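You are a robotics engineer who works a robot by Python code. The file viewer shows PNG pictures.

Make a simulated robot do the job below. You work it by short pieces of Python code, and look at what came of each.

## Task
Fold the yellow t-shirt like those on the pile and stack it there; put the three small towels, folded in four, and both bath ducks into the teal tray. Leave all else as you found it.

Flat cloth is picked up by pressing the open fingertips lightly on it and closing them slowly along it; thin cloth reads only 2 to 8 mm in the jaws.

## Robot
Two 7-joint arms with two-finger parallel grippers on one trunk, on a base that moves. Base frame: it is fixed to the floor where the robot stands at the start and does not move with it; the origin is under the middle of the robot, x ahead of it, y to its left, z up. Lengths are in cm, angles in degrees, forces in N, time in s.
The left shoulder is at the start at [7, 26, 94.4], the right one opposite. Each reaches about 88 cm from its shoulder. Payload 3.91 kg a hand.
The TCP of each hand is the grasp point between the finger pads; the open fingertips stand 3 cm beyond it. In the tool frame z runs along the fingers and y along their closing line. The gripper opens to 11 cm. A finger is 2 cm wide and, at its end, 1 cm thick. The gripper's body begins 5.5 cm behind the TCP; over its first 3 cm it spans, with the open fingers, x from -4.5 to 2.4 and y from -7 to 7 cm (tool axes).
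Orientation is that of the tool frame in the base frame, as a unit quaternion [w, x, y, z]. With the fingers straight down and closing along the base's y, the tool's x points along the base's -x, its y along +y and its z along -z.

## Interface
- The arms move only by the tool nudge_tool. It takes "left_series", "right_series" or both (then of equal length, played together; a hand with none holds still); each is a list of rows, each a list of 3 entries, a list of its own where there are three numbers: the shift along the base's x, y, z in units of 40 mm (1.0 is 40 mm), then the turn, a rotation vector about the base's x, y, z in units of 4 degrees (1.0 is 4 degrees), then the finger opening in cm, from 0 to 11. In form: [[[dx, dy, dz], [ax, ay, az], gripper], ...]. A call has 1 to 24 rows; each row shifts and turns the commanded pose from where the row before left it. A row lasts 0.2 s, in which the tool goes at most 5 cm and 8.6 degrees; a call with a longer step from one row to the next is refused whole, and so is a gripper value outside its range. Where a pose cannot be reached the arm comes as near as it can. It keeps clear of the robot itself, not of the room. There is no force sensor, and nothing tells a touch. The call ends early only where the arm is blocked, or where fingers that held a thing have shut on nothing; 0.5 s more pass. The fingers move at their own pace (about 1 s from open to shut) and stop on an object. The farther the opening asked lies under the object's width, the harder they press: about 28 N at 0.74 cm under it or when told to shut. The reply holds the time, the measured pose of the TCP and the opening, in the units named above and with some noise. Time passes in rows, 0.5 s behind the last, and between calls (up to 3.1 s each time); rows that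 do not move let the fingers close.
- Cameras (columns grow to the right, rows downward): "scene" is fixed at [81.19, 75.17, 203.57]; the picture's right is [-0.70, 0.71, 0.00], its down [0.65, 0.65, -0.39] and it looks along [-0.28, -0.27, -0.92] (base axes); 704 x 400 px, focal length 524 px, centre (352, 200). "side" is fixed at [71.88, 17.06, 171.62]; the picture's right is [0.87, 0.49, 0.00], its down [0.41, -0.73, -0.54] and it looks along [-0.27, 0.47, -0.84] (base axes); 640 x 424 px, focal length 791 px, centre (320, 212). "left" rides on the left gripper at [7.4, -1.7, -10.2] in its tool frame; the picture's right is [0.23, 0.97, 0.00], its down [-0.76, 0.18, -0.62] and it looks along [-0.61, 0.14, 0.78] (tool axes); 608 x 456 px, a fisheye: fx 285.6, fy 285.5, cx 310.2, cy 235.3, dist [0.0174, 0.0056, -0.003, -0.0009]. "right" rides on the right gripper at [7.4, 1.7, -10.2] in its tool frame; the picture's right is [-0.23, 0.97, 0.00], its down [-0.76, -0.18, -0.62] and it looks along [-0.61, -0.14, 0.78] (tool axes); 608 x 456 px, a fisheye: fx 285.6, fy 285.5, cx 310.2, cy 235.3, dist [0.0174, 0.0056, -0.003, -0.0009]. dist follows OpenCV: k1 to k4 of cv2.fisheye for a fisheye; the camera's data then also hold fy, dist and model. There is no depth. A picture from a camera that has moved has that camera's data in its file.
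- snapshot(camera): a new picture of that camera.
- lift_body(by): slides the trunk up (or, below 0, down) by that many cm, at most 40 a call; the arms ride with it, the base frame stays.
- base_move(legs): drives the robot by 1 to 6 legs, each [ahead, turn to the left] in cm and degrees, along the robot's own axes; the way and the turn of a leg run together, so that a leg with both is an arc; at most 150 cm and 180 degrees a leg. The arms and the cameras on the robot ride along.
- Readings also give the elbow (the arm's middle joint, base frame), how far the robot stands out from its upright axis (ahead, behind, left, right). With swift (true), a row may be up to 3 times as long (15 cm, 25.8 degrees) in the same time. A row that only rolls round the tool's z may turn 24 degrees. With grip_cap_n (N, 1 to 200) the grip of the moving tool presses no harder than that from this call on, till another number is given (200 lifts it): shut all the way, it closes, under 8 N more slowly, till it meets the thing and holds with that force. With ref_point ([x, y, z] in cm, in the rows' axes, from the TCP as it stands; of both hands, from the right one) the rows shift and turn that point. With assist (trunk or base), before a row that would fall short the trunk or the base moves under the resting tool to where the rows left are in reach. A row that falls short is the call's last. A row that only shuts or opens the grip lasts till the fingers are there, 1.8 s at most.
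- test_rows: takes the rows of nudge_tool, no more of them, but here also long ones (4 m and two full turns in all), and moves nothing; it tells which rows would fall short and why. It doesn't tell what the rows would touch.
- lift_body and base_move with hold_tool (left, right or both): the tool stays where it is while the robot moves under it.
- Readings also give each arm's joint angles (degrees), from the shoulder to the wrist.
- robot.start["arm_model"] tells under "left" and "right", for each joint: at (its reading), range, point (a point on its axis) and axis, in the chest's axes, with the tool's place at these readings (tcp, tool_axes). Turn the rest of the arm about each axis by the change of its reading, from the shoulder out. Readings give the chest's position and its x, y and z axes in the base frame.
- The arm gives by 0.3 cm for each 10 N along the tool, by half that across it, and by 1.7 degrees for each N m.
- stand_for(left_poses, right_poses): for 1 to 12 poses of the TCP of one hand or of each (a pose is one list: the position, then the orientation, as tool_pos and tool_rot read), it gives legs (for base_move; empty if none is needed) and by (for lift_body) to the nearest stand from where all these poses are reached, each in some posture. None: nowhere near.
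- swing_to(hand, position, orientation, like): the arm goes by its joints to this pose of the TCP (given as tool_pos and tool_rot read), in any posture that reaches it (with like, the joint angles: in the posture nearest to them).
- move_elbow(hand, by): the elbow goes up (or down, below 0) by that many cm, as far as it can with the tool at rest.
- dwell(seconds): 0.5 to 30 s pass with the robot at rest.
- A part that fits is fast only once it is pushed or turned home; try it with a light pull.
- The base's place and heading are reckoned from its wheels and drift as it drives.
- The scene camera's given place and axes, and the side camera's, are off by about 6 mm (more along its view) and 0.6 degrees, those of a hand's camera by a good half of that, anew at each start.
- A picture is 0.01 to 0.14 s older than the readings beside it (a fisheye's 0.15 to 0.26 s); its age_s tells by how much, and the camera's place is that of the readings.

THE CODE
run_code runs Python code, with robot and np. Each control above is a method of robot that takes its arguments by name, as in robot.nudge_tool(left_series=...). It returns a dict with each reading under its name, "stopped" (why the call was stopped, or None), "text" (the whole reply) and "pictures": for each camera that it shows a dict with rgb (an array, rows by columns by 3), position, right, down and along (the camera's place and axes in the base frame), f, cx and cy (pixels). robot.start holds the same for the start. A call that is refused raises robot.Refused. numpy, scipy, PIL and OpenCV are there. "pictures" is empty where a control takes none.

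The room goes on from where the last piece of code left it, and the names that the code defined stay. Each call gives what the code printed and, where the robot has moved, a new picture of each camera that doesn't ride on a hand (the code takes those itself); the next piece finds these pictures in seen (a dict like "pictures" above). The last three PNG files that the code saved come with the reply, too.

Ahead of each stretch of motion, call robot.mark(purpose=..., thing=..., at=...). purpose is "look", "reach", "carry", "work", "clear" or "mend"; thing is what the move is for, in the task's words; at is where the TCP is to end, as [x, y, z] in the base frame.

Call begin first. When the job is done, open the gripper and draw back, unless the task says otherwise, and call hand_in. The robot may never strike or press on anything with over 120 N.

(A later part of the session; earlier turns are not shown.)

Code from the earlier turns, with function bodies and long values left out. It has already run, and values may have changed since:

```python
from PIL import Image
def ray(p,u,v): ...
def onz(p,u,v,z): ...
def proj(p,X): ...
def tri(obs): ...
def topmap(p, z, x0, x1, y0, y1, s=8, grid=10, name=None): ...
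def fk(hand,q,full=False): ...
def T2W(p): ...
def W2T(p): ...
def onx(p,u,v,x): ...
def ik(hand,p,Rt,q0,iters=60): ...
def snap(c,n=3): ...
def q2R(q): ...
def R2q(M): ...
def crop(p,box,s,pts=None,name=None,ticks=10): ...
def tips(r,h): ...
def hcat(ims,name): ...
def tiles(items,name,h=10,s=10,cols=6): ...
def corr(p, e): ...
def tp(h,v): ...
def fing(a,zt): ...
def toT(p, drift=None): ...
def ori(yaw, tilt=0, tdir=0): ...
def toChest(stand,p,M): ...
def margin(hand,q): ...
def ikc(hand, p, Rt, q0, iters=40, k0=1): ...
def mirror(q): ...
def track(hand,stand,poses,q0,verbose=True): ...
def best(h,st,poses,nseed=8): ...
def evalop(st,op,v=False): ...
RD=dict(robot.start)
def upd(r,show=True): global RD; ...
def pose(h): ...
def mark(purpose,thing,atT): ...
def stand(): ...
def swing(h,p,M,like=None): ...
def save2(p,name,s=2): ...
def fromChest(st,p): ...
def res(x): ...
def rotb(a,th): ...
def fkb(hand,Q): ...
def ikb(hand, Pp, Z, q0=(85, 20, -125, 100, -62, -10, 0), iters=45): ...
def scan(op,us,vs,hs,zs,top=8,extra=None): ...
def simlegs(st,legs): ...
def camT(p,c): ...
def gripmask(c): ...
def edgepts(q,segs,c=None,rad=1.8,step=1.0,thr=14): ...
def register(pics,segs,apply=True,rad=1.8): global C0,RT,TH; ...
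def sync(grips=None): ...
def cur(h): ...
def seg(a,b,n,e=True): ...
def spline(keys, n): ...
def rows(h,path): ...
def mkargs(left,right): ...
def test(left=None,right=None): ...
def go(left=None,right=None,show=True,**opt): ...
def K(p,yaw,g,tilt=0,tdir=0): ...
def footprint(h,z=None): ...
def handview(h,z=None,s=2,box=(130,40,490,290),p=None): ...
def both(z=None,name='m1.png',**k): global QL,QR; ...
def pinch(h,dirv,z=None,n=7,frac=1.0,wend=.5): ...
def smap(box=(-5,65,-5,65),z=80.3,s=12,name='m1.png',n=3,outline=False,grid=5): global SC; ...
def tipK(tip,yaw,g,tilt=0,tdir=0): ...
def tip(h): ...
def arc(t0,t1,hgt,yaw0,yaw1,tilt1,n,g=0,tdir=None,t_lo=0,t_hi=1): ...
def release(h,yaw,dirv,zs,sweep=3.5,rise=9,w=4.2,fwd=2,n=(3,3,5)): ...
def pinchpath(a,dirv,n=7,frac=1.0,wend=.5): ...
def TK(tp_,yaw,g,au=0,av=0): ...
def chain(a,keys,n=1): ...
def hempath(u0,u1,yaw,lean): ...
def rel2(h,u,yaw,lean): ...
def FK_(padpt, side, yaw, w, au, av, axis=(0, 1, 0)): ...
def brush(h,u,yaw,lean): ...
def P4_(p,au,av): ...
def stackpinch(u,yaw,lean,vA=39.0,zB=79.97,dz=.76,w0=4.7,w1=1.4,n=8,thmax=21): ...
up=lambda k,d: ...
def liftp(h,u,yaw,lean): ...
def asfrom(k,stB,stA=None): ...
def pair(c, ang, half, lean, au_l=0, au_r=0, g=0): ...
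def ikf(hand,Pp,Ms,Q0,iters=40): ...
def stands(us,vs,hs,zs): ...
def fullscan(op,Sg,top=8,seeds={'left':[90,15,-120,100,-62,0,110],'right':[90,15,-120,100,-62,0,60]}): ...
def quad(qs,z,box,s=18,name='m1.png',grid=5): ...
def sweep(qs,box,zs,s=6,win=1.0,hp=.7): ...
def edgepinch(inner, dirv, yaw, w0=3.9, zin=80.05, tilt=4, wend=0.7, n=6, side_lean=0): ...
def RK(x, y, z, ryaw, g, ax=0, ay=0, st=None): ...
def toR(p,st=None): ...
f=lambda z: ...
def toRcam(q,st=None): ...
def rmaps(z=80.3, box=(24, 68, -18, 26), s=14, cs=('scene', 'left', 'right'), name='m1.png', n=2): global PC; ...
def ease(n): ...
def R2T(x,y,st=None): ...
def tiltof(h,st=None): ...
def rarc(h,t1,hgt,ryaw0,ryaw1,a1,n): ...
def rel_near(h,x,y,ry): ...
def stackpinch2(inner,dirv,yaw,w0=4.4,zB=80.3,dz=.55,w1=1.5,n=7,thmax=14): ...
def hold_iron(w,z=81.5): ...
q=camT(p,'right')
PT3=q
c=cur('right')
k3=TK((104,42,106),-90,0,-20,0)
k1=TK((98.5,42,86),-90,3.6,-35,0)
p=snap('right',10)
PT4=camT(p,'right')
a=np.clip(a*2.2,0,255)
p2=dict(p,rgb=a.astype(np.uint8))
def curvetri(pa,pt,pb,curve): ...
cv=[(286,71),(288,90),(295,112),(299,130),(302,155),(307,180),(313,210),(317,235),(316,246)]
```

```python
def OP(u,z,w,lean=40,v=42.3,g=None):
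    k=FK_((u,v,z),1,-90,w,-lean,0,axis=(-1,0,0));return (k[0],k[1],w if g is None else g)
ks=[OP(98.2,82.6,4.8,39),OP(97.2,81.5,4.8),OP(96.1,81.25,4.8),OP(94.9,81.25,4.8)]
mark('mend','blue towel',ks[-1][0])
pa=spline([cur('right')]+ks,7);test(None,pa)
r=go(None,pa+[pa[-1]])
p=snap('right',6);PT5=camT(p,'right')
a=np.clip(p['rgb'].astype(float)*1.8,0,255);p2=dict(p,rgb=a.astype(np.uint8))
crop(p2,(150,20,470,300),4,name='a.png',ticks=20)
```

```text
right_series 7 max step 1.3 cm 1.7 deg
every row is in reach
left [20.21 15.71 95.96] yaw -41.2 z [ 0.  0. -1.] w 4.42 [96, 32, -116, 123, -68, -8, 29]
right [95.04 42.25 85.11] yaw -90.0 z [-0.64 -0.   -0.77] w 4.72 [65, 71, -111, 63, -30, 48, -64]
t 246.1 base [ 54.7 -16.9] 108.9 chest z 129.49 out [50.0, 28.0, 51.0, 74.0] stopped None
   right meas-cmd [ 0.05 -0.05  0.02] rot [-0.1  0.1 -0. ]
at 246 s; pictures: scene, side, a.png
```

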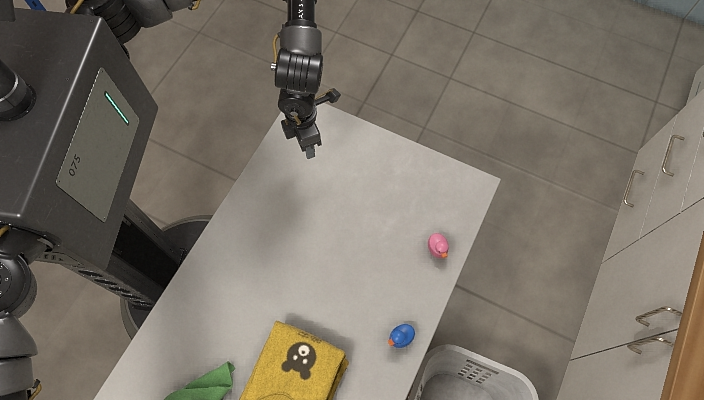

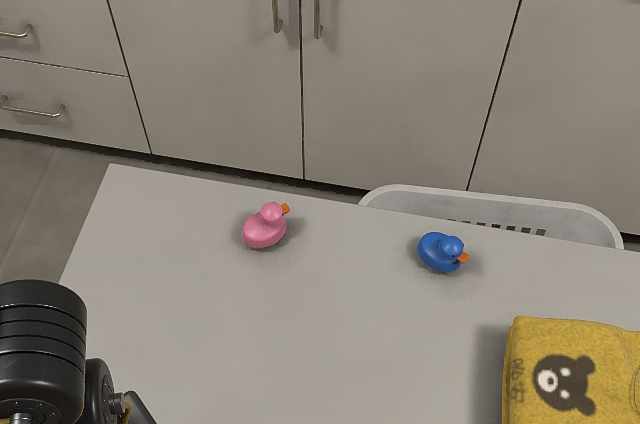

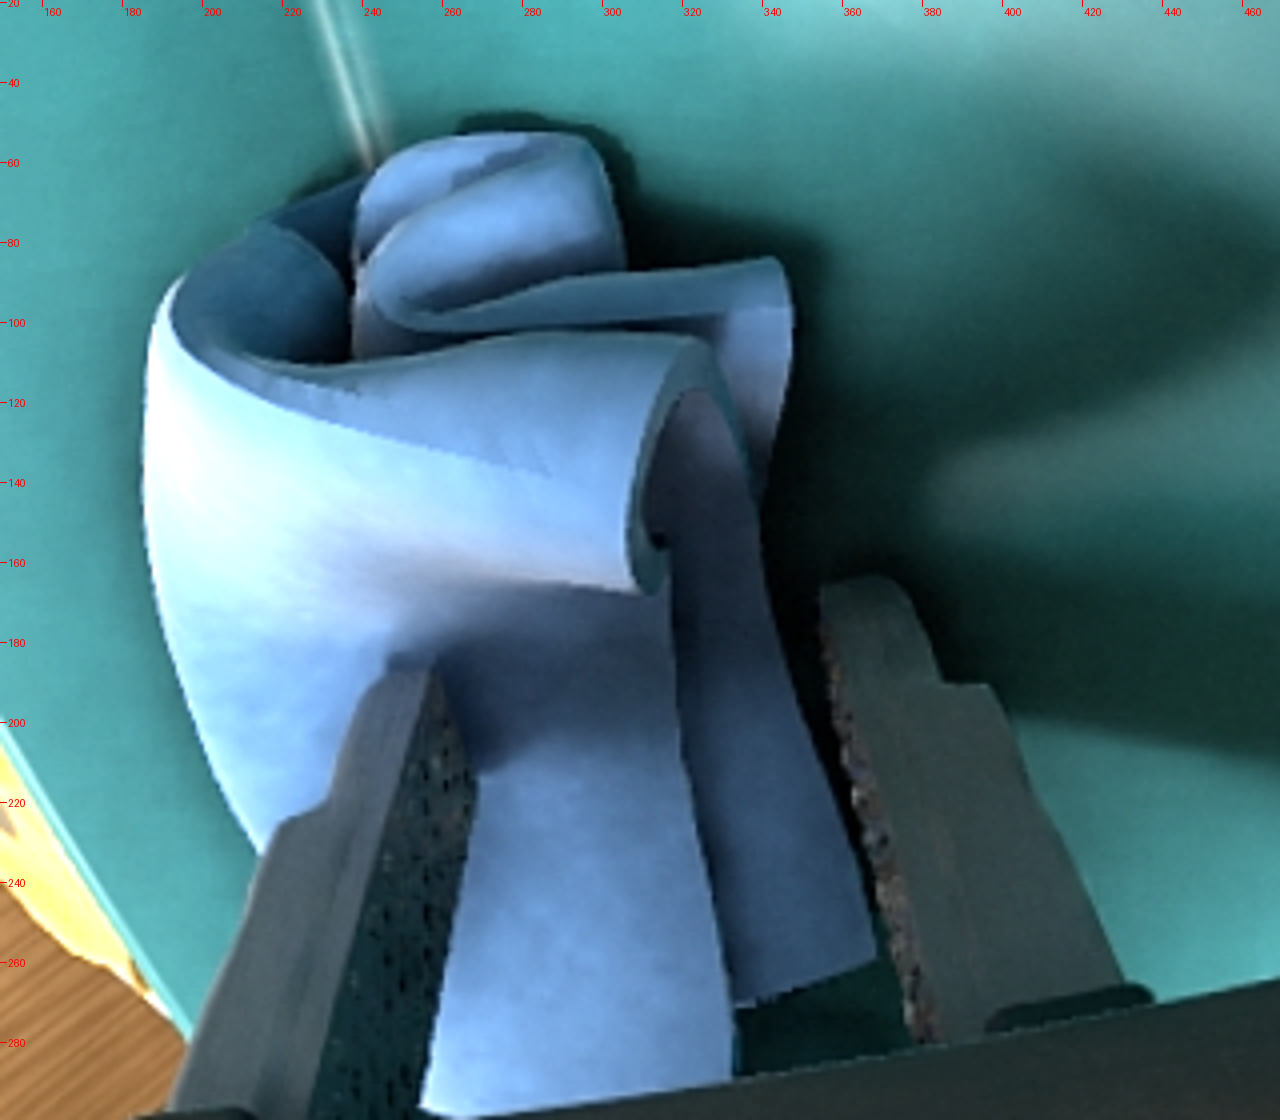

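```python
print(PT5['position'])
cv4=[(300,72),(303,85),(308,105),(312,130),(314,160),(314,190),(314,220)]
for pt in[(334,130),(339,150),(341,170),(348,200),(358,230),(368,258)]:
    print(pt,curvetri(PT5,pt,PT4,cv4),[onz(PT5,*pt,z).round(1) for z in(81,82,83)])
print('lower end corner',tri([(PT5,346,88),(PT4,311,72)]))
print('top edge',[[onz(PT5,*pt,z).round(1) for z in(83,84,85)] for pt in[(317,180),(322,220),(332,270)]])
print('bulge in PT5',proj(PT5,[96.0,38.2,81.2]),'pad tip',proj(PT5,[[94.9,43.3,81.25],[94.9,41.3,81.25]]))
```

```text
[102.26918522  49.28283429  91.3334922 ]
(334, 130) ((array([216.81, 108.05, 230.01]), [0.0, 0.0]), array([313., 139.])) [array([93.7, 44.9, 81. ]), array([94.6, 45.3, 82. ]), array([95.4, 45.8, 83. ])]
(339, 150) ((array([ -9.88, -22.81, -45.35]), [0.03, 0.03]), array([313., 152.])) [array([93.8, 43.8, 81. ]), array([94.6, 44.4, 82. ]), array([95.4, 44.9, 83. ])]
(341, 170) ((array([43.68,  4.3 , 21.06]), [0.03, 0.03]), array([314., 168.])) [array([93.7, 42.7, 81. ]), array([94.5, 43.3, 82. ]), array([95.3, 44. , 83. ])]
(348, 200) ((array([83.05, 30.18, 68.04]), [0.01, 0.01]), array([314., 183.])) [array([93.7, 40.8, 81. ]), array([94.6, 41.6, 82. ]), array([95.4, 42.4, 83. ])]
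(358, 230) ((array([93.15, 37.57, 79.81]), [0.0, 0.0]), array([314., 190.])) [array([94.1, 38.8, 81. ]), array([94.9, 39.8, 82. ]), array([95.7, 40.8, 83. ])]
(368, 258) ((array([96.77, 40.31, 83.99]), [0.0, 0.0]), array([314., 195.])) [array([94.5, 36.7, 81. ]), array([95.3, 37.9, 82. ]), array([96. , 39.1, 83. ])]
lower end corner (array([94.69, 46.86, 79.67]), [0.62, 0.62])
top edge [[array([93.8, 43.2, 83. ]), array([94.8, 43.9, 84. ]), array([95.8, 44.7, 85. ])], [array([93.4, 40.7, 83. ]), array([94.5, 41.8, 84. ]), array([95.6, 42.8, 85. ])], [array([93.2, 36.8, 83. ]), array([94.3, 38.3, 84. ]), array([95.4, 39.8, 85. ])]]
bulge in PT5 [385.48739767 248.74029048] pad tip [[356.73698801 164.33842213]
 [362.24133362 199.04136751]]
at 246 s; pictures: none, as the robot has not moved
```

```python
ks=[OP(94.5,81.8,3.9,g=4.6),OP(94.2,82.5,3.0,g=3.9),OP(93.6,83.2,1.8,g=3.0),OP(93.2,83.7,1.0,g=1.8),OP(93.0,83.9,.6,g=.9),OP(93.0,83.9,.6,g=0),OP(93.0,83.9,.6,g=0)]
mark('mend','blue towel',ks[-1][0])
r=go(None,ks)
def rview(g=1.5,box=(150,20,470,300),s=3,name='a.png',h='right',n=4):
    p=snap(h,n);a=np.clip(p['rgb'].astype(float)*g,0,255);crop(dict(p,rgb=a.astype(np.uint8)),box,s,name=name,ticks=20);return camT(p,h)
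PT6=rview()
```

```text
left [20.19 15.71 95.95] yaw -41.2 z [ 0.  0. -1.] w 4.42 [96, 32, -116, 123, -68, -8, 29]
right [94.76 42.29 86.38] yaw -90.1 z [-0.65 -0.   -0.76] w 0.99 [67, 72, -111, 65, -32, 48, -64]
t 248.1 base [ 54.7 -16.9] 108.9 chest z 129.49 out [50.0, 28.0, 51.0, 74.0] stopped None
   right meas-cmd [ 0.06 -0.01 -0.01] rot [-0.2  0.2 -0.1]
at 248 s; pictures: scene, side, a.png
```

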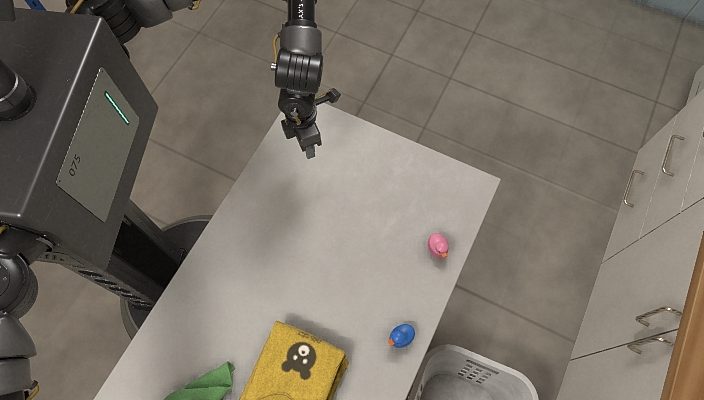

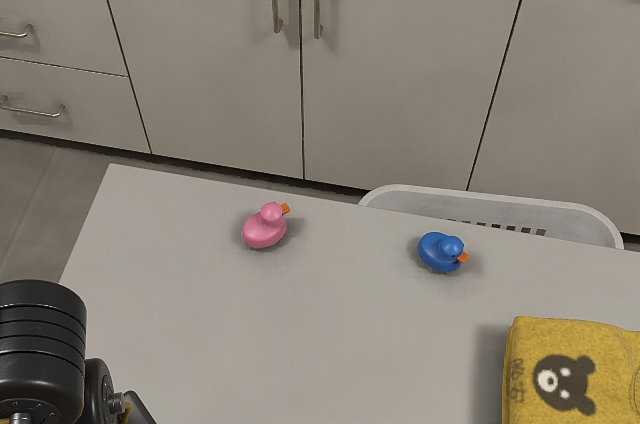

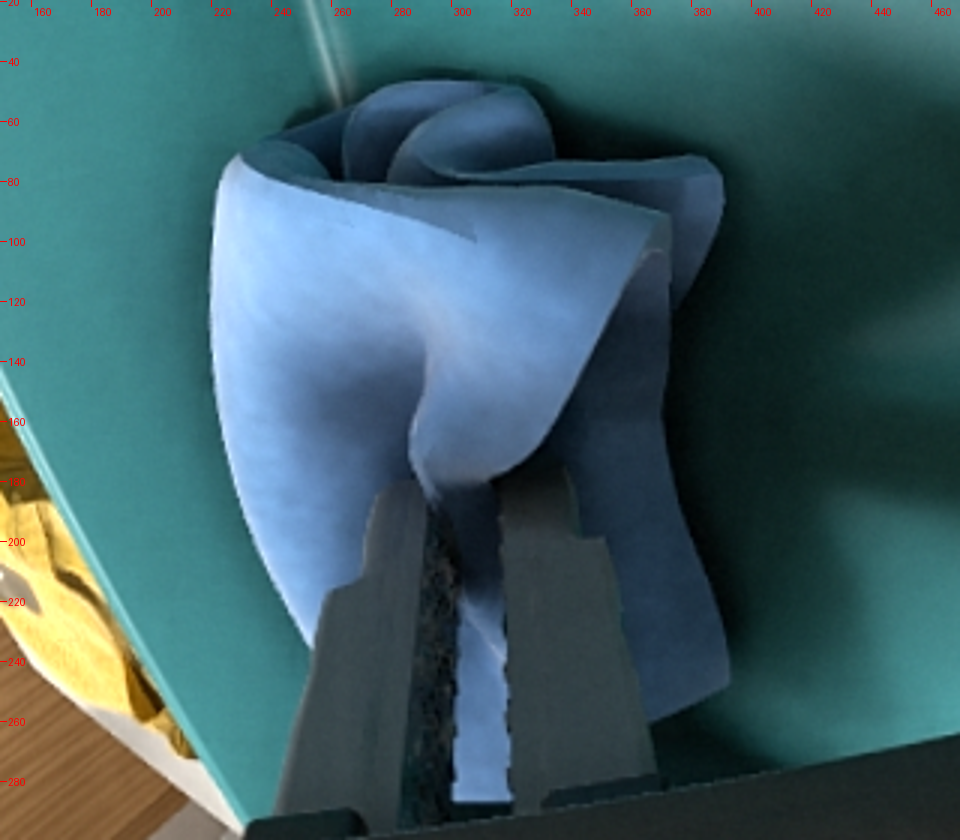

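```python
p=snap('right',6);print(p['r']['right_width'],p['r']['time'])
PT6=rview(1.8,(240,100,400,280),6)
```

```text
Traceback (most recent call last):
  File "code113", line 1, in <module>
    p=snap('right',6);print(p['r']['right_width'],p['r']['time'])
                            ~~~~~~^^^^^^^^^^^^^^^
KeyError: 'right_width'
at 248 s; pictures: none, as the robot has not moved
```

```python
print(p['r'])
PT6=rview(1.8,(240,100,400,280),6)
```

```text
{'stopped': None, 'taken': ''}
at 248 s; pictures: a.png
```

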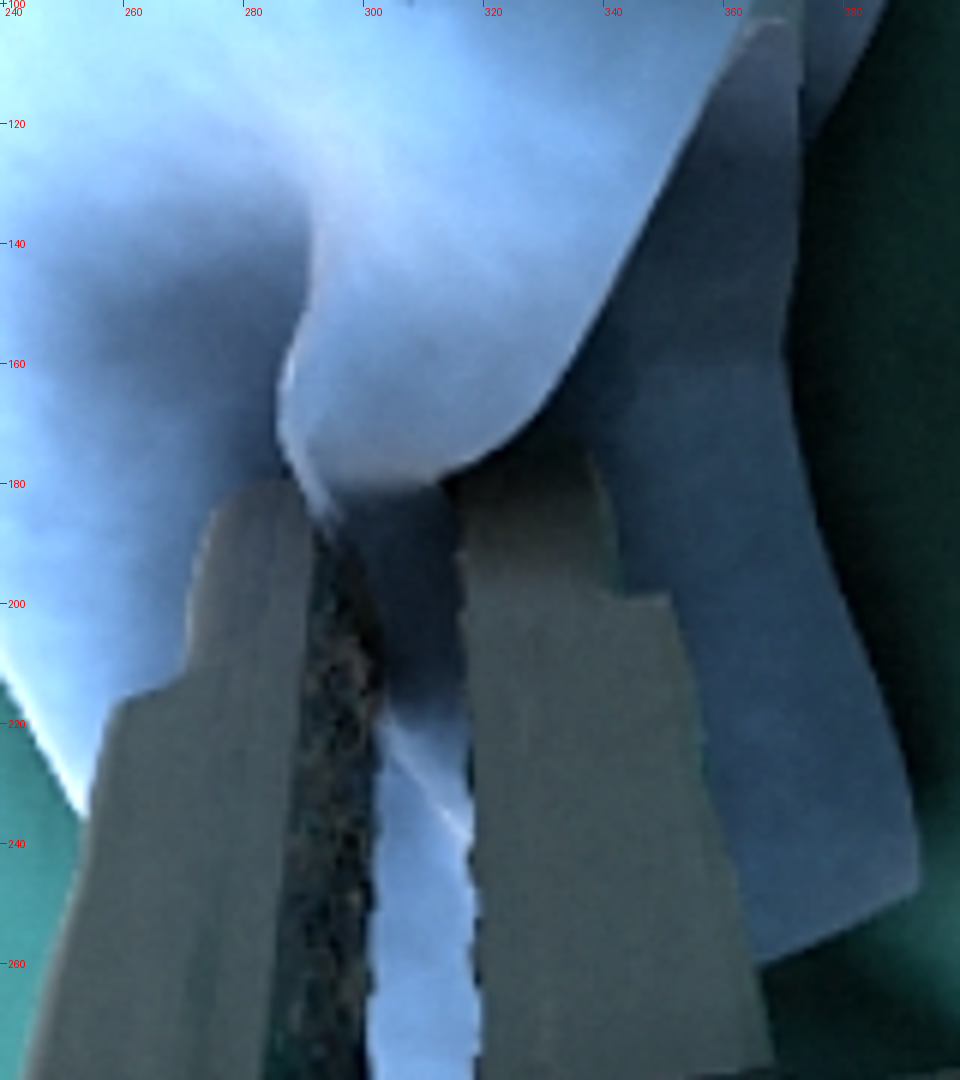

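```python
t0=tip('right');print(t0)
ks=[TK((96,42.6,83.6),-90,0,-37,0),TK((101.5,43.2,82.8),-90,0,-25,0)]
mark('mend','blue towel',ks[-1][0])
pa=spline([cur('right')]+ks,9);test(None,pa)
r=go(None,pa+[pa[-1]])
PT7=rview(1.5,(90,20,470,300),3)
```

```text
[92.77018667 42.3        84.09283628]
right_series 9 max step 1.3 cm 2.7 deg
every row is in reach
left [20.18 15.69 95.96] yaw -41.2 z [ 0.  0. -1.] w 4.42 [96, 32, -116, 123, -68, -8, 29]
right [102.71  43.12  85.52] yaw -90.2 z [-0.42  0.01 -0.91] w 0.99 [74, 70, -119, 57, -40, 42, -72]
t 250.4 base [ 54.7 -16.9] 108.9 chest z 129.49 out [50.0, 28.0, 51.0, 78.0] stopped None
   right meas-cmd [-0.06 -0.08  0.  ] rot [ 0.3  0.1 -0.2]
at 250 s; pictures: scene, side, a.png
```

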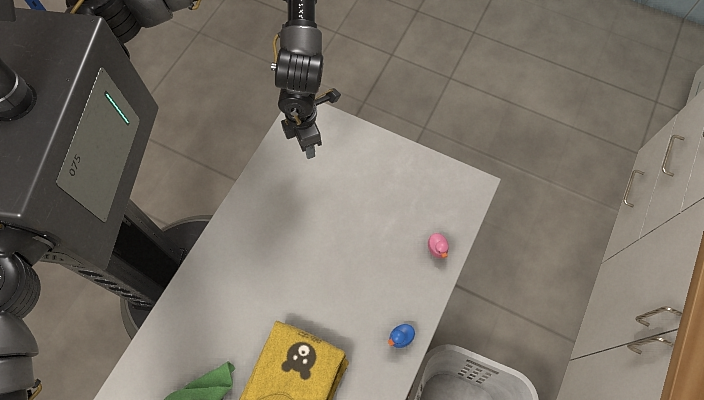

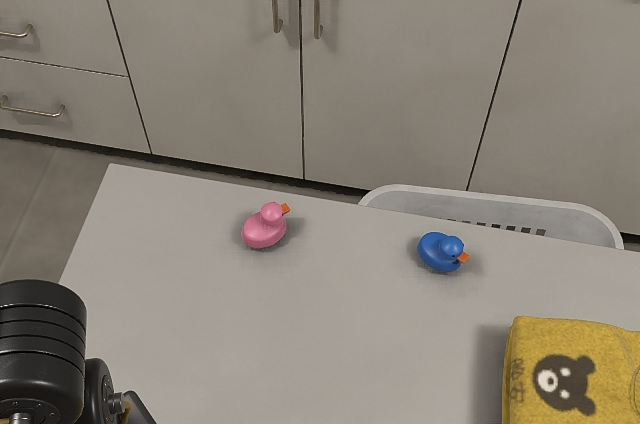

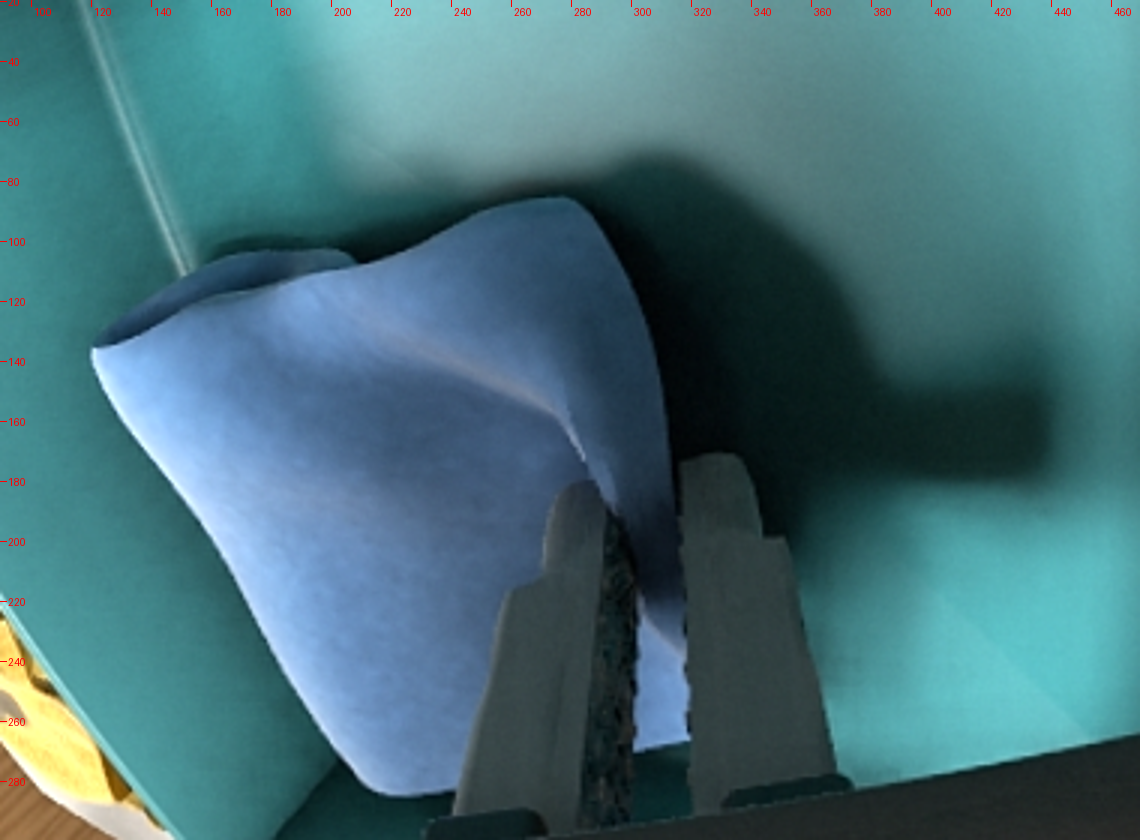

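```python
print(PT7['position'])
a=dict(PT7,rgb=np.clip(PT7['rgb'].astype(float)*1.6,0,255).astype(np.uint8))
ims=[topmap(a,z,84,110,30,56,s=22,grid=5) for z in(81,83.5)];Image.fromarray(np.hstack(ims)).save('a.png')
```

```text
[108.12433181  50.09191394  93.45793996]
at 250 s; pictures: a.png
```

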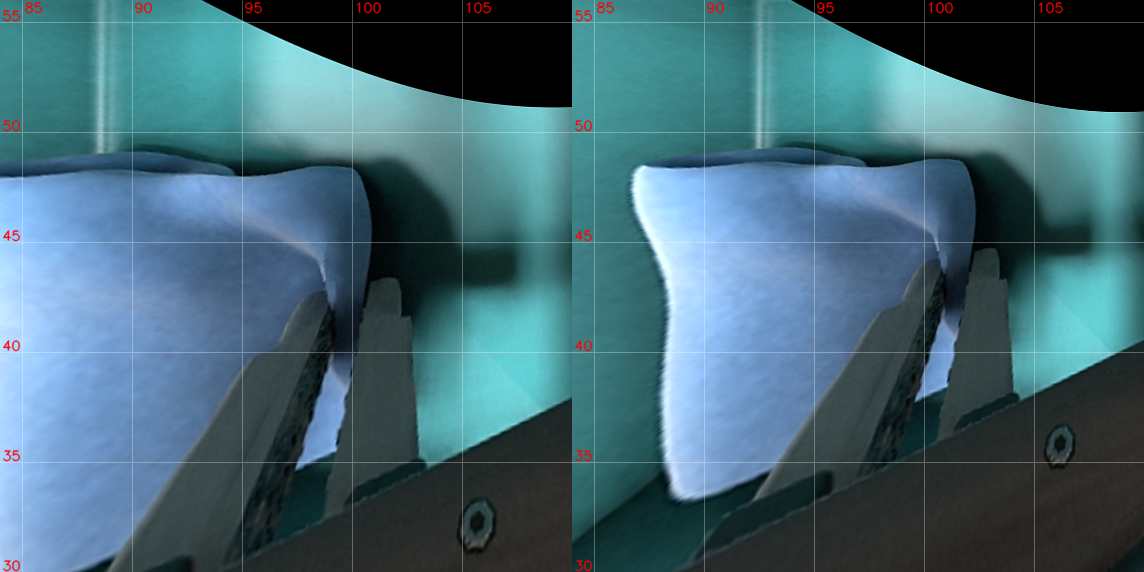

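```python
ks=[TK((102.6,43.3,84.6),-90,0,-25,0),TK((103.3,43.4,86.6),-90,0,-25,0)]
mark('mend','blue towel',ks[-1][0])
pa=spline([cur('right')]+ks,4)
r=go(None,pa+[pa[-1]])
PT8=rview(1.8,(90,20,470,300),3)
```

```text
left [20.19 15.7  95.95] yaw -41.2 z [ 0.  0. -1.] w 4.42 [96, 32, -116, 123, -68, -8, 29]
right [104.57  43.35  89.3 ] yaw -90.2 z [-0.42  0.01 -0.91] w 0.99 [81, 72, -122, 56, -48, 44, -78]
t 251.6 base [ 54.7 -16.9] 108.9 chest z 129.49 out [50.0, 28.0, 51.0, 80.0] stopped None
   right meas-cmd [ 0.   -0.05 -0.02] rot [ 0.3  0.1 -0.2]
at 252 s; pictures: scene, side, a.png
```

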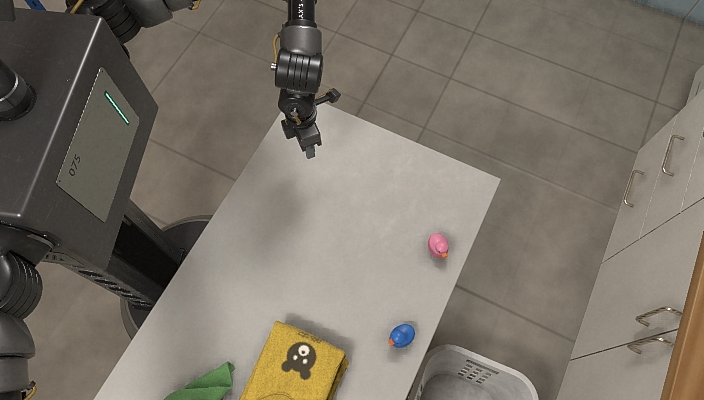

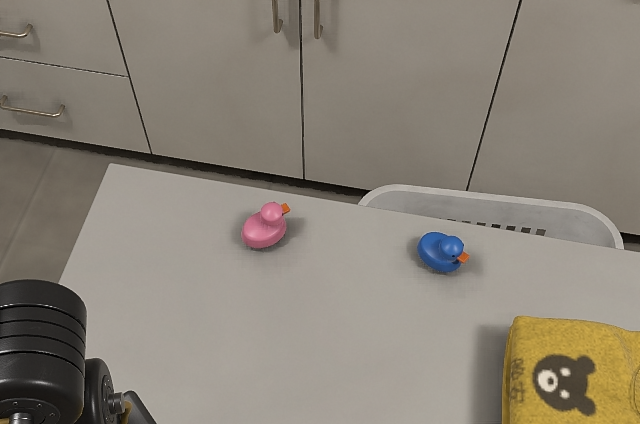

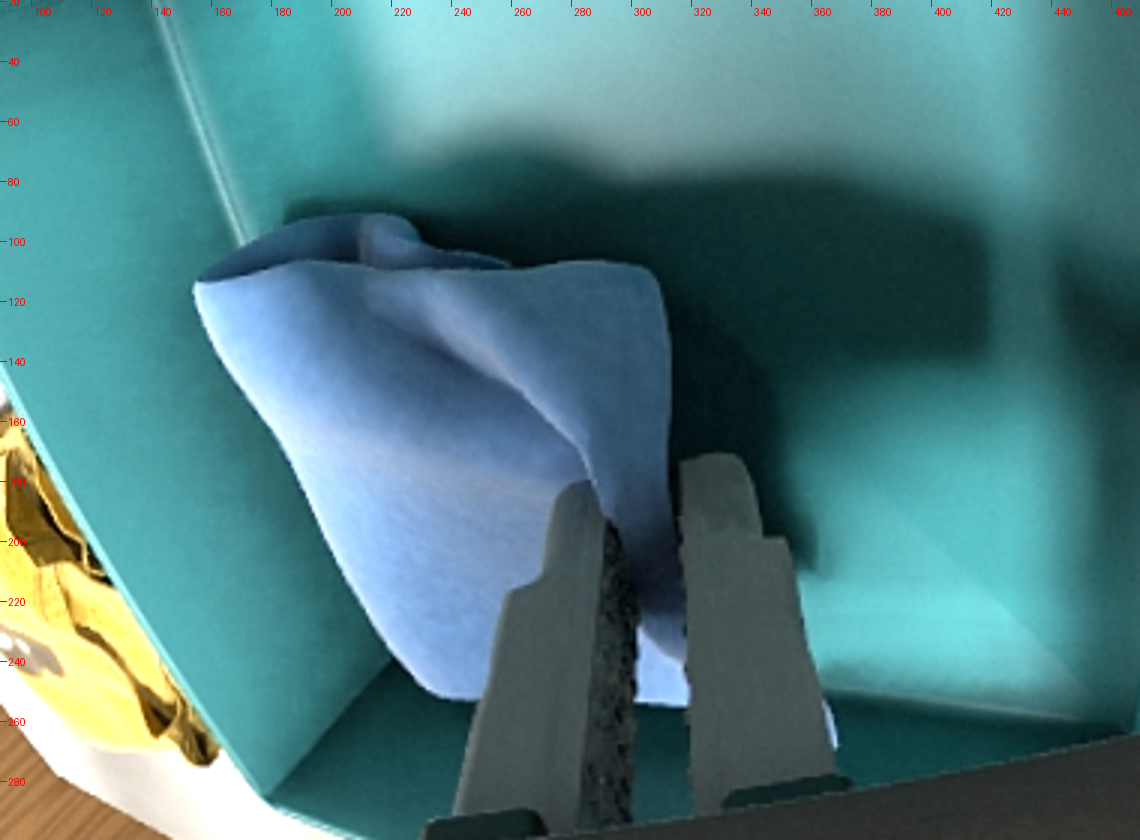

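```python
ks=[TK((105.0,43.4,84.2),-90,0,-22,0),TK((106.3,43.4,81.6),-90,0,-15,0)]
mark('mend','blue towel',ks[-1][0])
pa=spline([cur('right')]+ks,6)
rel=[TK((106.3,43.4,81.6),-90,2.2,-15,0),TK((106.3,43.4,82.0),-90,4.2,-12,0),TK((105.6,43.2,83.4),-90,4.2,-7,0),TK((104.6,43.0,85.0),-90,4.2,-2,0),TK((104.2,43.0,85.5),-90,4.2,0,0)]
test(None,pa+rel)
r=go(None,pa+rel+[rel[-1]])
PT9=rview(1.6,(90,20,470,300),3)
a=dict(PT9,rgb=np.clip(PT9['rgb'].astype(float)*1.6,0,255).astype(np.uint8))
ims=[topmap(a,z,86,112,30,56,s=22,grid=5) for z in(81.2,83.5)];Image.fromarray(np.hstack(ims)).save('b.png')
```

```text
right_series 11 max step 2.1 cm 5.0 deg
every row is in reach
left [20.19 15.71 95.96] yaw -41.2 z [ 0.  0. -1.] w 4.42 [96, 32, -116, 123, -68, -8, 29]
right [104.23  42.93  88.54] yaw -90.0 z [ 0.  0. -1.] w 4.22 [87, 73, -121, 73, -57, 8, -68]
t 254.6 base [ 54.7 -16.9] 108.9 chest z 129.49 out [50.0, 28.0, 51.0, 73.0] stopped None
   right meas-cmd [ 0.03 -0.07  0.04] rot [ 0.2 -0.   0. ]
at 255 s; pictures: scene, side, a.png, b.png
```

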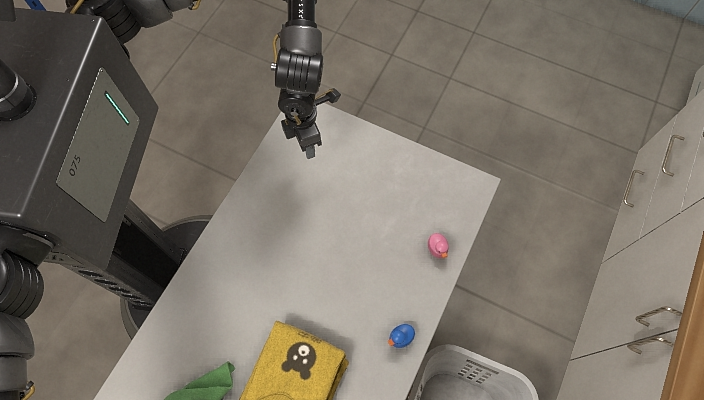

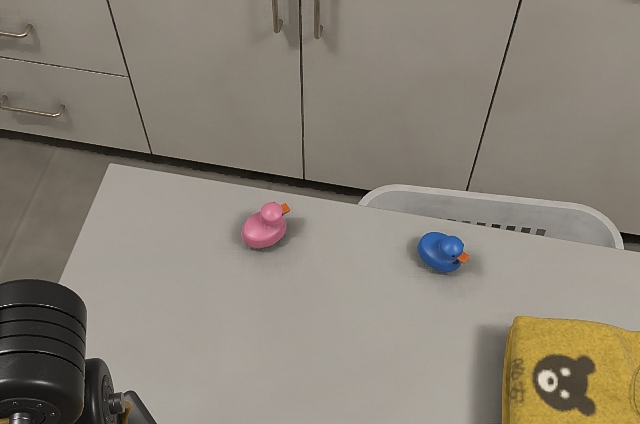

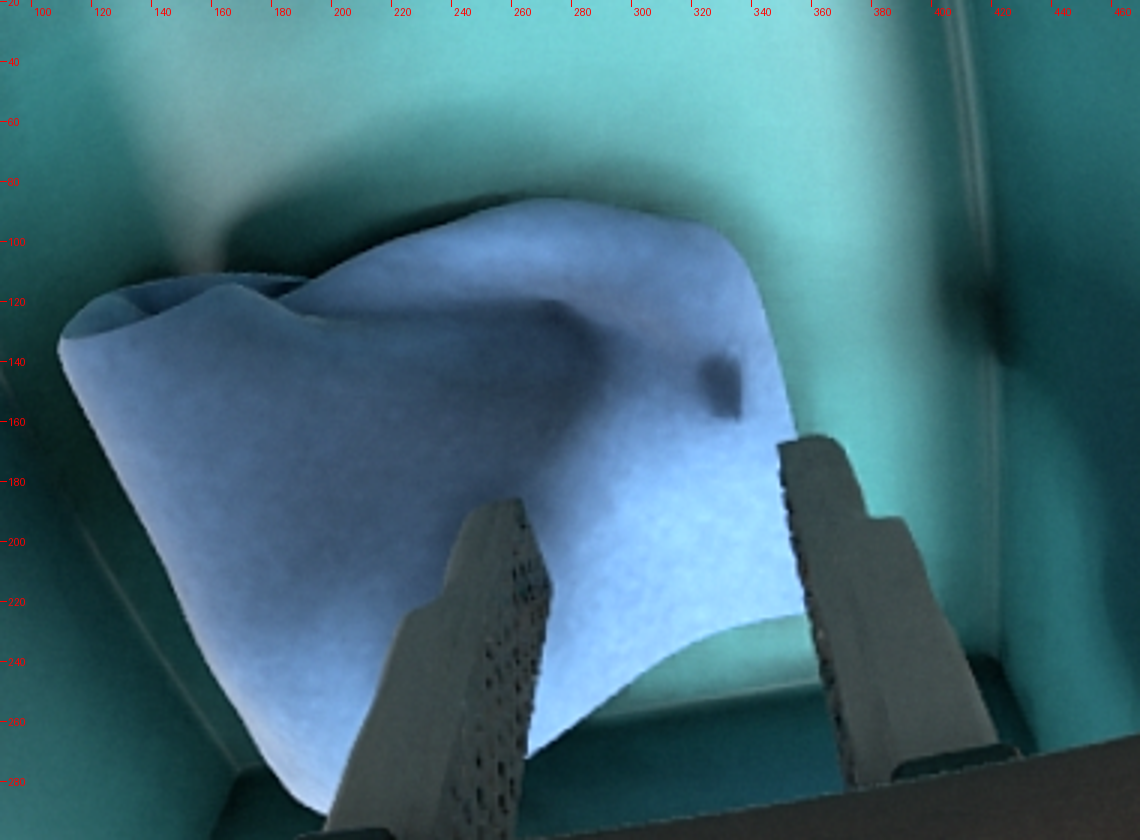

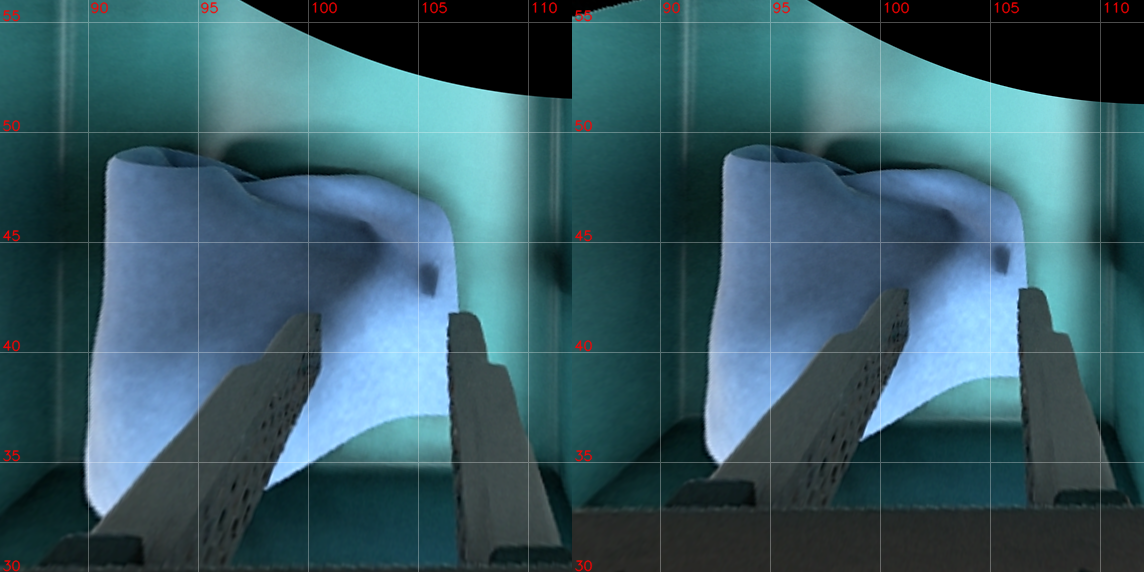

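```python
k0,cl=edgepinch((103.2,42.6),180,-90,w0=4.3,zin=80.75,tilt=4,wend=.9,n=6)
mark('mend','blue towel',k0[0])
pa=spline([cur('right'),up(k0,1.6),k0],5)
r=go(None,pa+[k0])
PT10=rview(1.6,(150,20,470,300),3)
```

```text
left [20.13 15.63 95.96] yaw -41.2 z [ 0.  0. -1.] w 4.42 [96, 32, -116, 123, -68, -8, 29]
right [105.57  42.55  83.83] yaw -89.9 z [-0.07  0.   -1.  ] w 4.22 [79, 70, -124, 65, -46, 17, -69]
t 256.1 base [ 54.7 -16.9] 108.9 chest z 129.56 out [50.0, 28.0, 51.0, 74.0] stopped None
   right meas-cmd [ 0.01 -0.05  0.24] rot [ 0.2 -0.1  0.1]
at 256 s; pictures: scene, side, a.png
```

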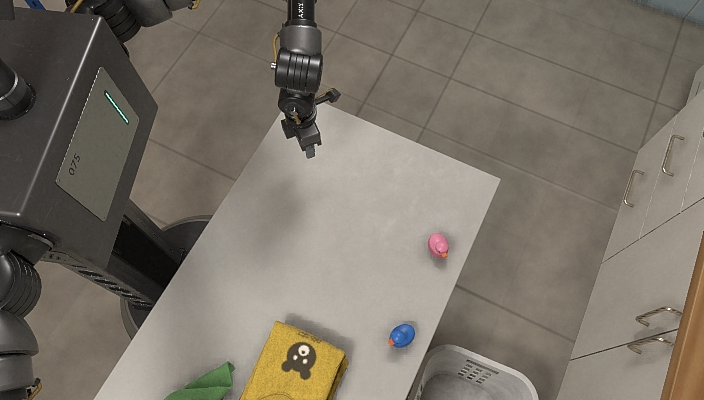

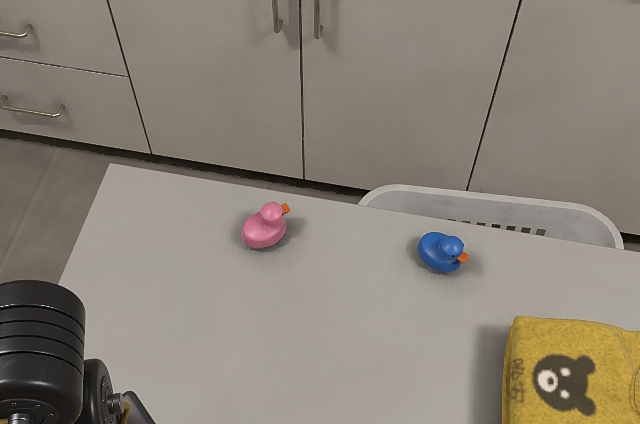

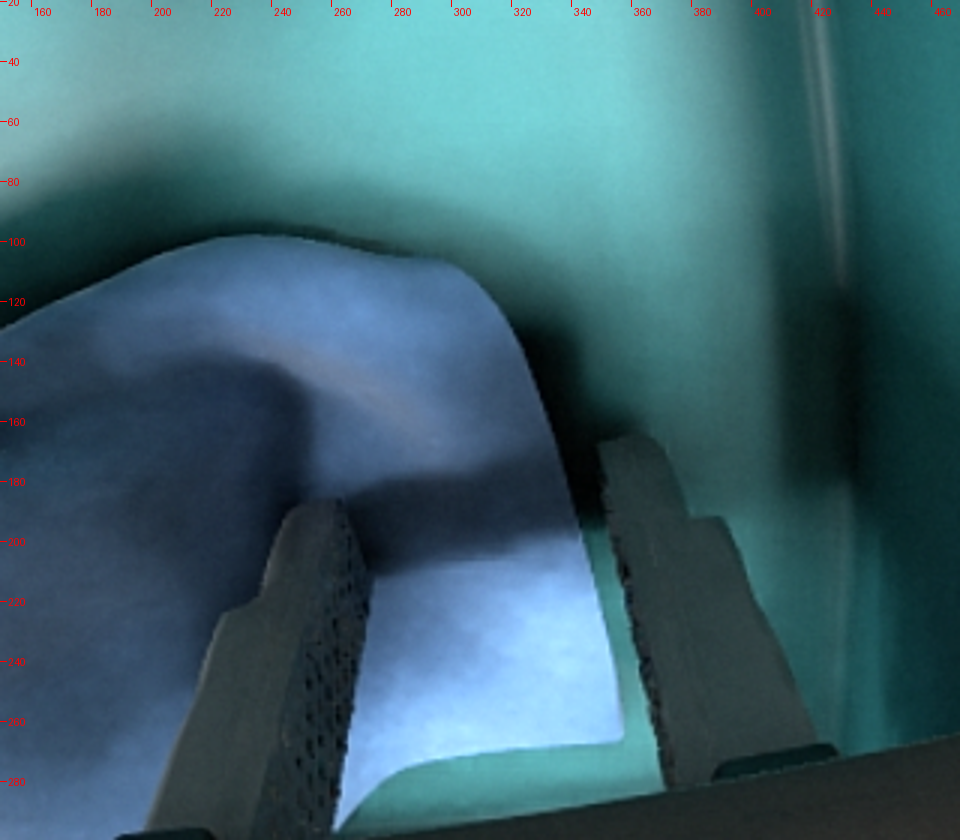

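```python
mark('mend','blue towel',cl[-1][0])
r=go(None,cl)
PT11=rview(1.6,(150,20,470,300),3)
```

```text
left [20.15 15.65 95.96] yaw -41.2 z [ 0.  0. -1.] w 4.42 [96, 32, -116, 123, -68, -8, 29]
right [103.96  42.6   84.  ] yaw -90.2 z [-0.07  0.01 -1.  ] w 0.69 [80, 70, -123, 68, -46, 15, -67]
t 258.2 base [ 54.7 -16.9] 108.9 chest z 129.55 out [50.0, 28.0, 51.0, 73.0] stopped None
   right meas-cmd [0.1  0.   0.29] rot [ 0.3 -0.3 -0.2]
at 258 s; pictures: scene, side, a.png
```

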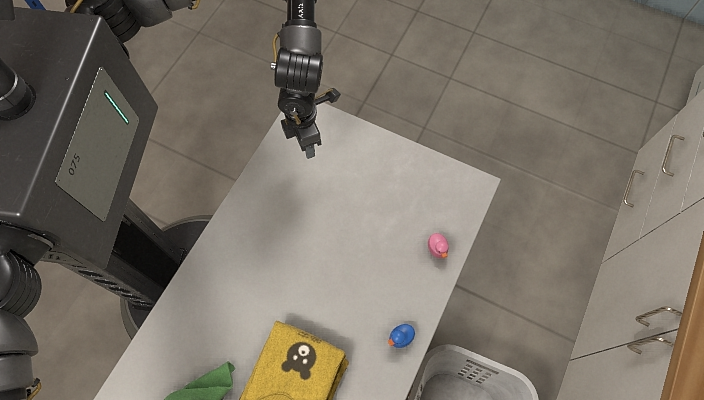

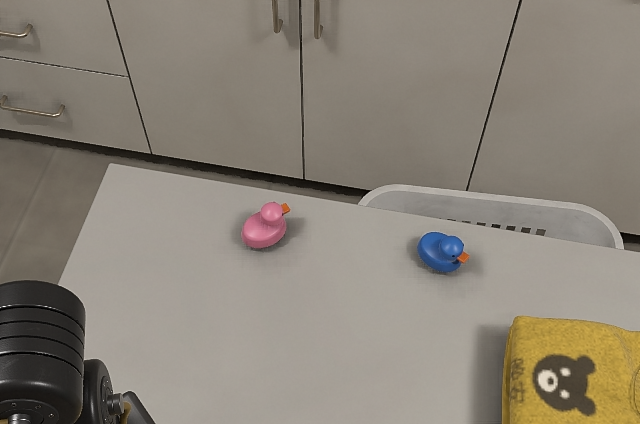

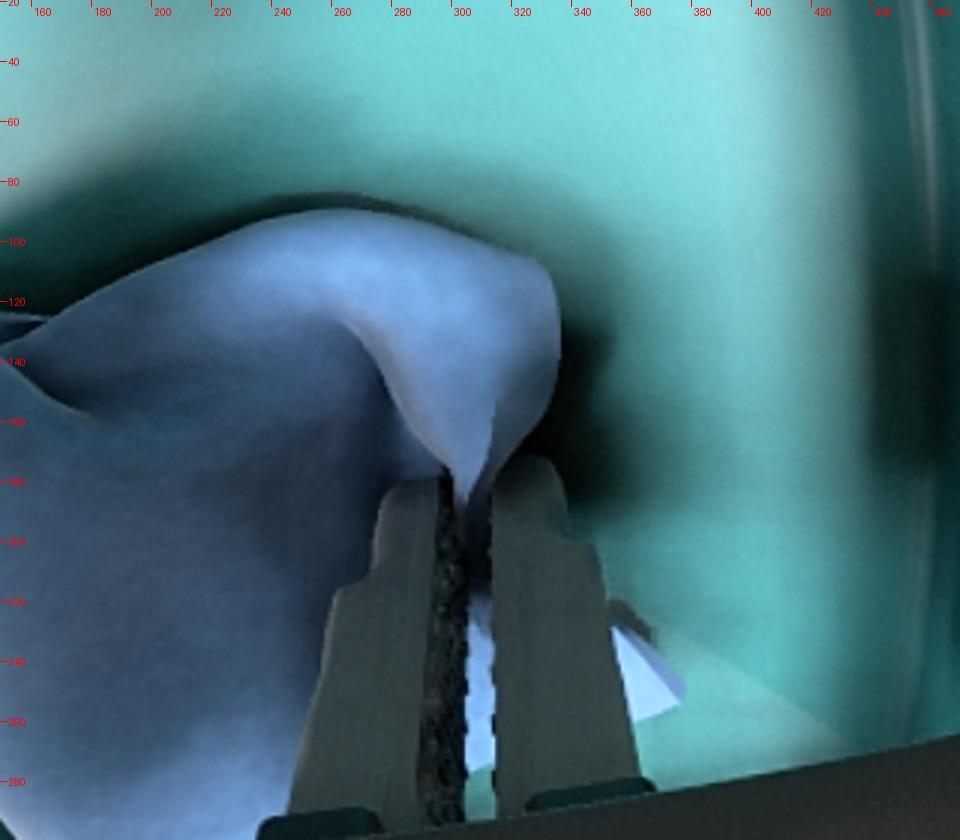

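```python
k1=TK((102.5,42.6,86),-90,0,-6,0);k2=TK((101.5,42.6,93),-90,0,-10,0);k3=TK((104,42.6,104.5),-90,0,-10,0)
mark('mend','blue towel',k2[0])
pa=spline([cur('right'),k1,k2],6);test(None,pa+seg(k2,k3,5))
r=go(None,pa+[pa[-1]])
PT12=rview(1.5,(150,20,470,300),3)
p=snap('left',4);q=camT(p,'left');c=proj(q,[100,42,90]);print(c)
crop(p,(int(c[0]-60),int(c[1]-60),int(c[0]+60),int(c[1]+60)),6,name='b.png')
```

```text
right_series 11 max step 3.2 cm 1.6 deg
every row is in reach
left [20.16 15.72 95.94] yaw -41.2 z [ 0.  0. -1.] w 4.42 [96, 32, -116, 123, -68, -8, 29]
right [102.01  42.55  95.97] yaw -90.1 z [-0.17  0.   -0.99] w 0.43 [97, 78, -117, 78, -68, 15, -71]
t 259.8 base [ 54.7 -16.9] 108.9 chest z 129.55 out [50.0, 28.0, 51.0, 72.0] stopped None
   right meas-cmd [-0.01 -0.05  0.02] rot [ 0.1 -0.2 -0.1]
[534.76918956 386.95729133]
at 260 s; pictures: scene, side, a.png, b.png
```

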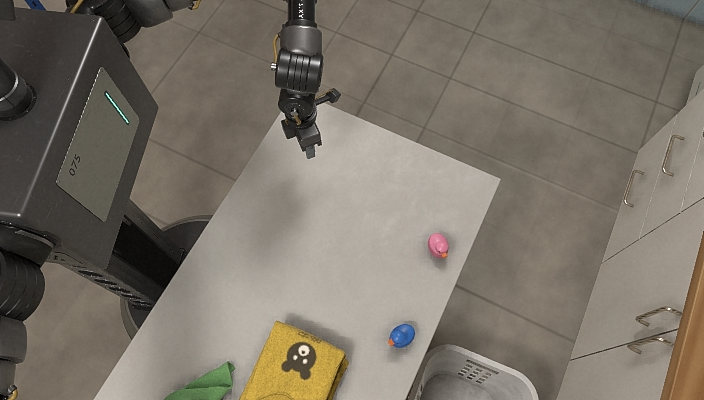

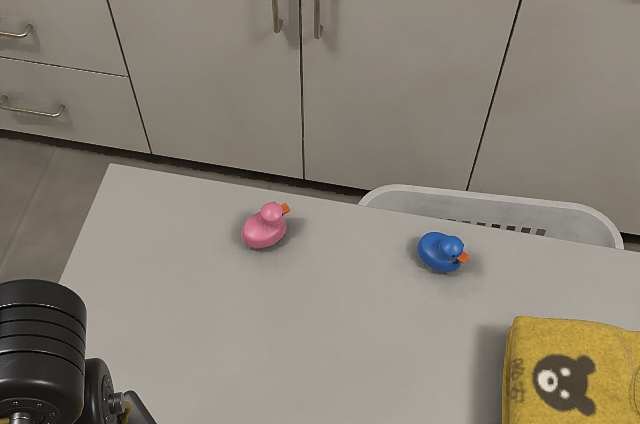

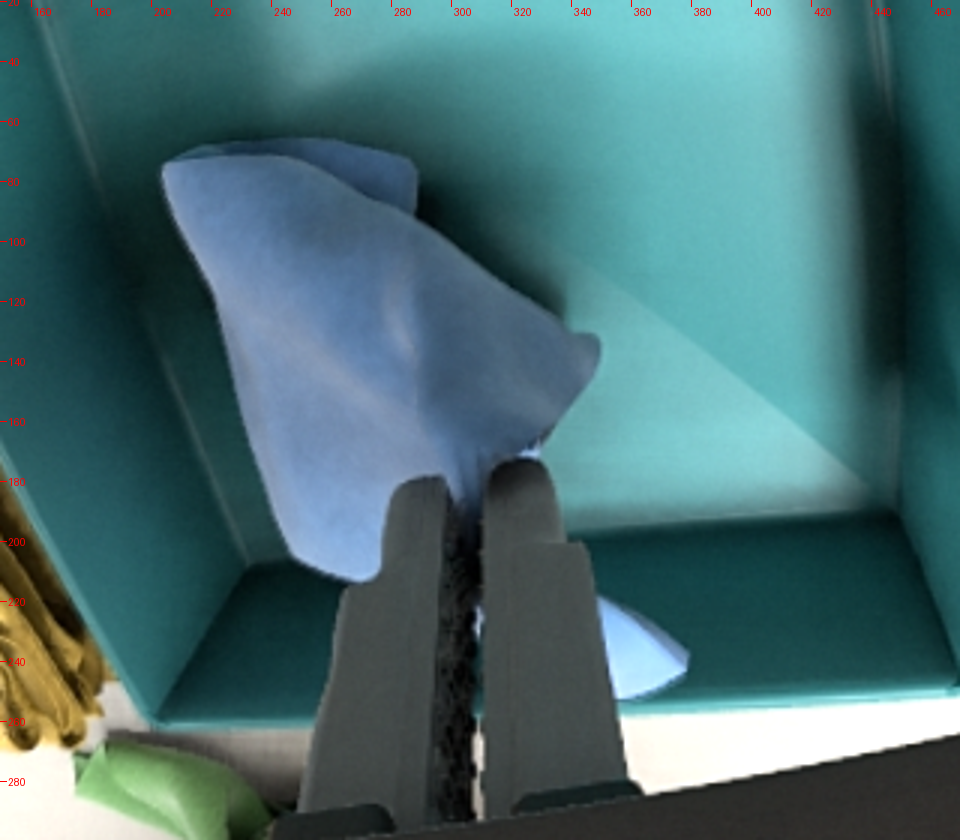

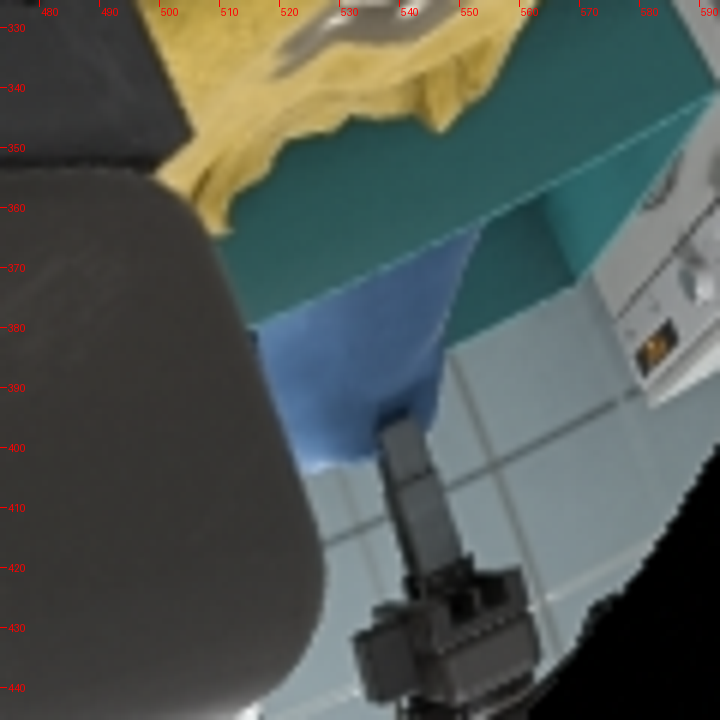

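```python
print(RD['trunk travel left (down, up)'],toR(tip('right')),tiltof('right'))
c=cur('right')
for (a1,a2) in[((15,-20),(30,15)),((25,-25),(35,20))]:
    ks=[RK(42,-62,106,161,0,a1[0]*.5,a1[1]*.5),RK(45,-59,120,158,0,*a1),RK(52,-35,123,150,0,a2[0],0),RK(56,-5,122,140,0,a2[0],a2[1]),RK(57,12,117,135,0,28,28)]
    pa=spline([c]+ks,24);print(a1,a2);test(None,pa)
print(toR(pose('left')[0]))
```

```text
[-80.6, 13.4] [ 41.10609201 -63.61632935  93.        ] [3.24383162 9.45925771]
(15, -20) (30, 15)
right_series 24 max step 6.5 cm 6.5 deg
right hand would fall short: row 6, 7, 8, 9 (row 6: joint 3, 5 at its end (1 is at the shoulder); short by 1.9 cm and 1.0 degrees; another posture of the arm reaches the last pose; with assist the robot looks for a place from which the rows are in reach)
(25, -25) (35, 20)
right_series 24 max step 6.5 cm 7.0 deg
right hand would fall short: row 6, 7, 8, 9 (row 6: joint 3, 5 at its end (1 is at the shoulder); short by 2.0 cm and 2.0 degrees; another posture of the arm reaches the last pose; with assist the robot looks for a place from which the rows are in reach)
[42.06627903 22.04176646 95.94      ]
at 260 s; pictures: scene, side
```

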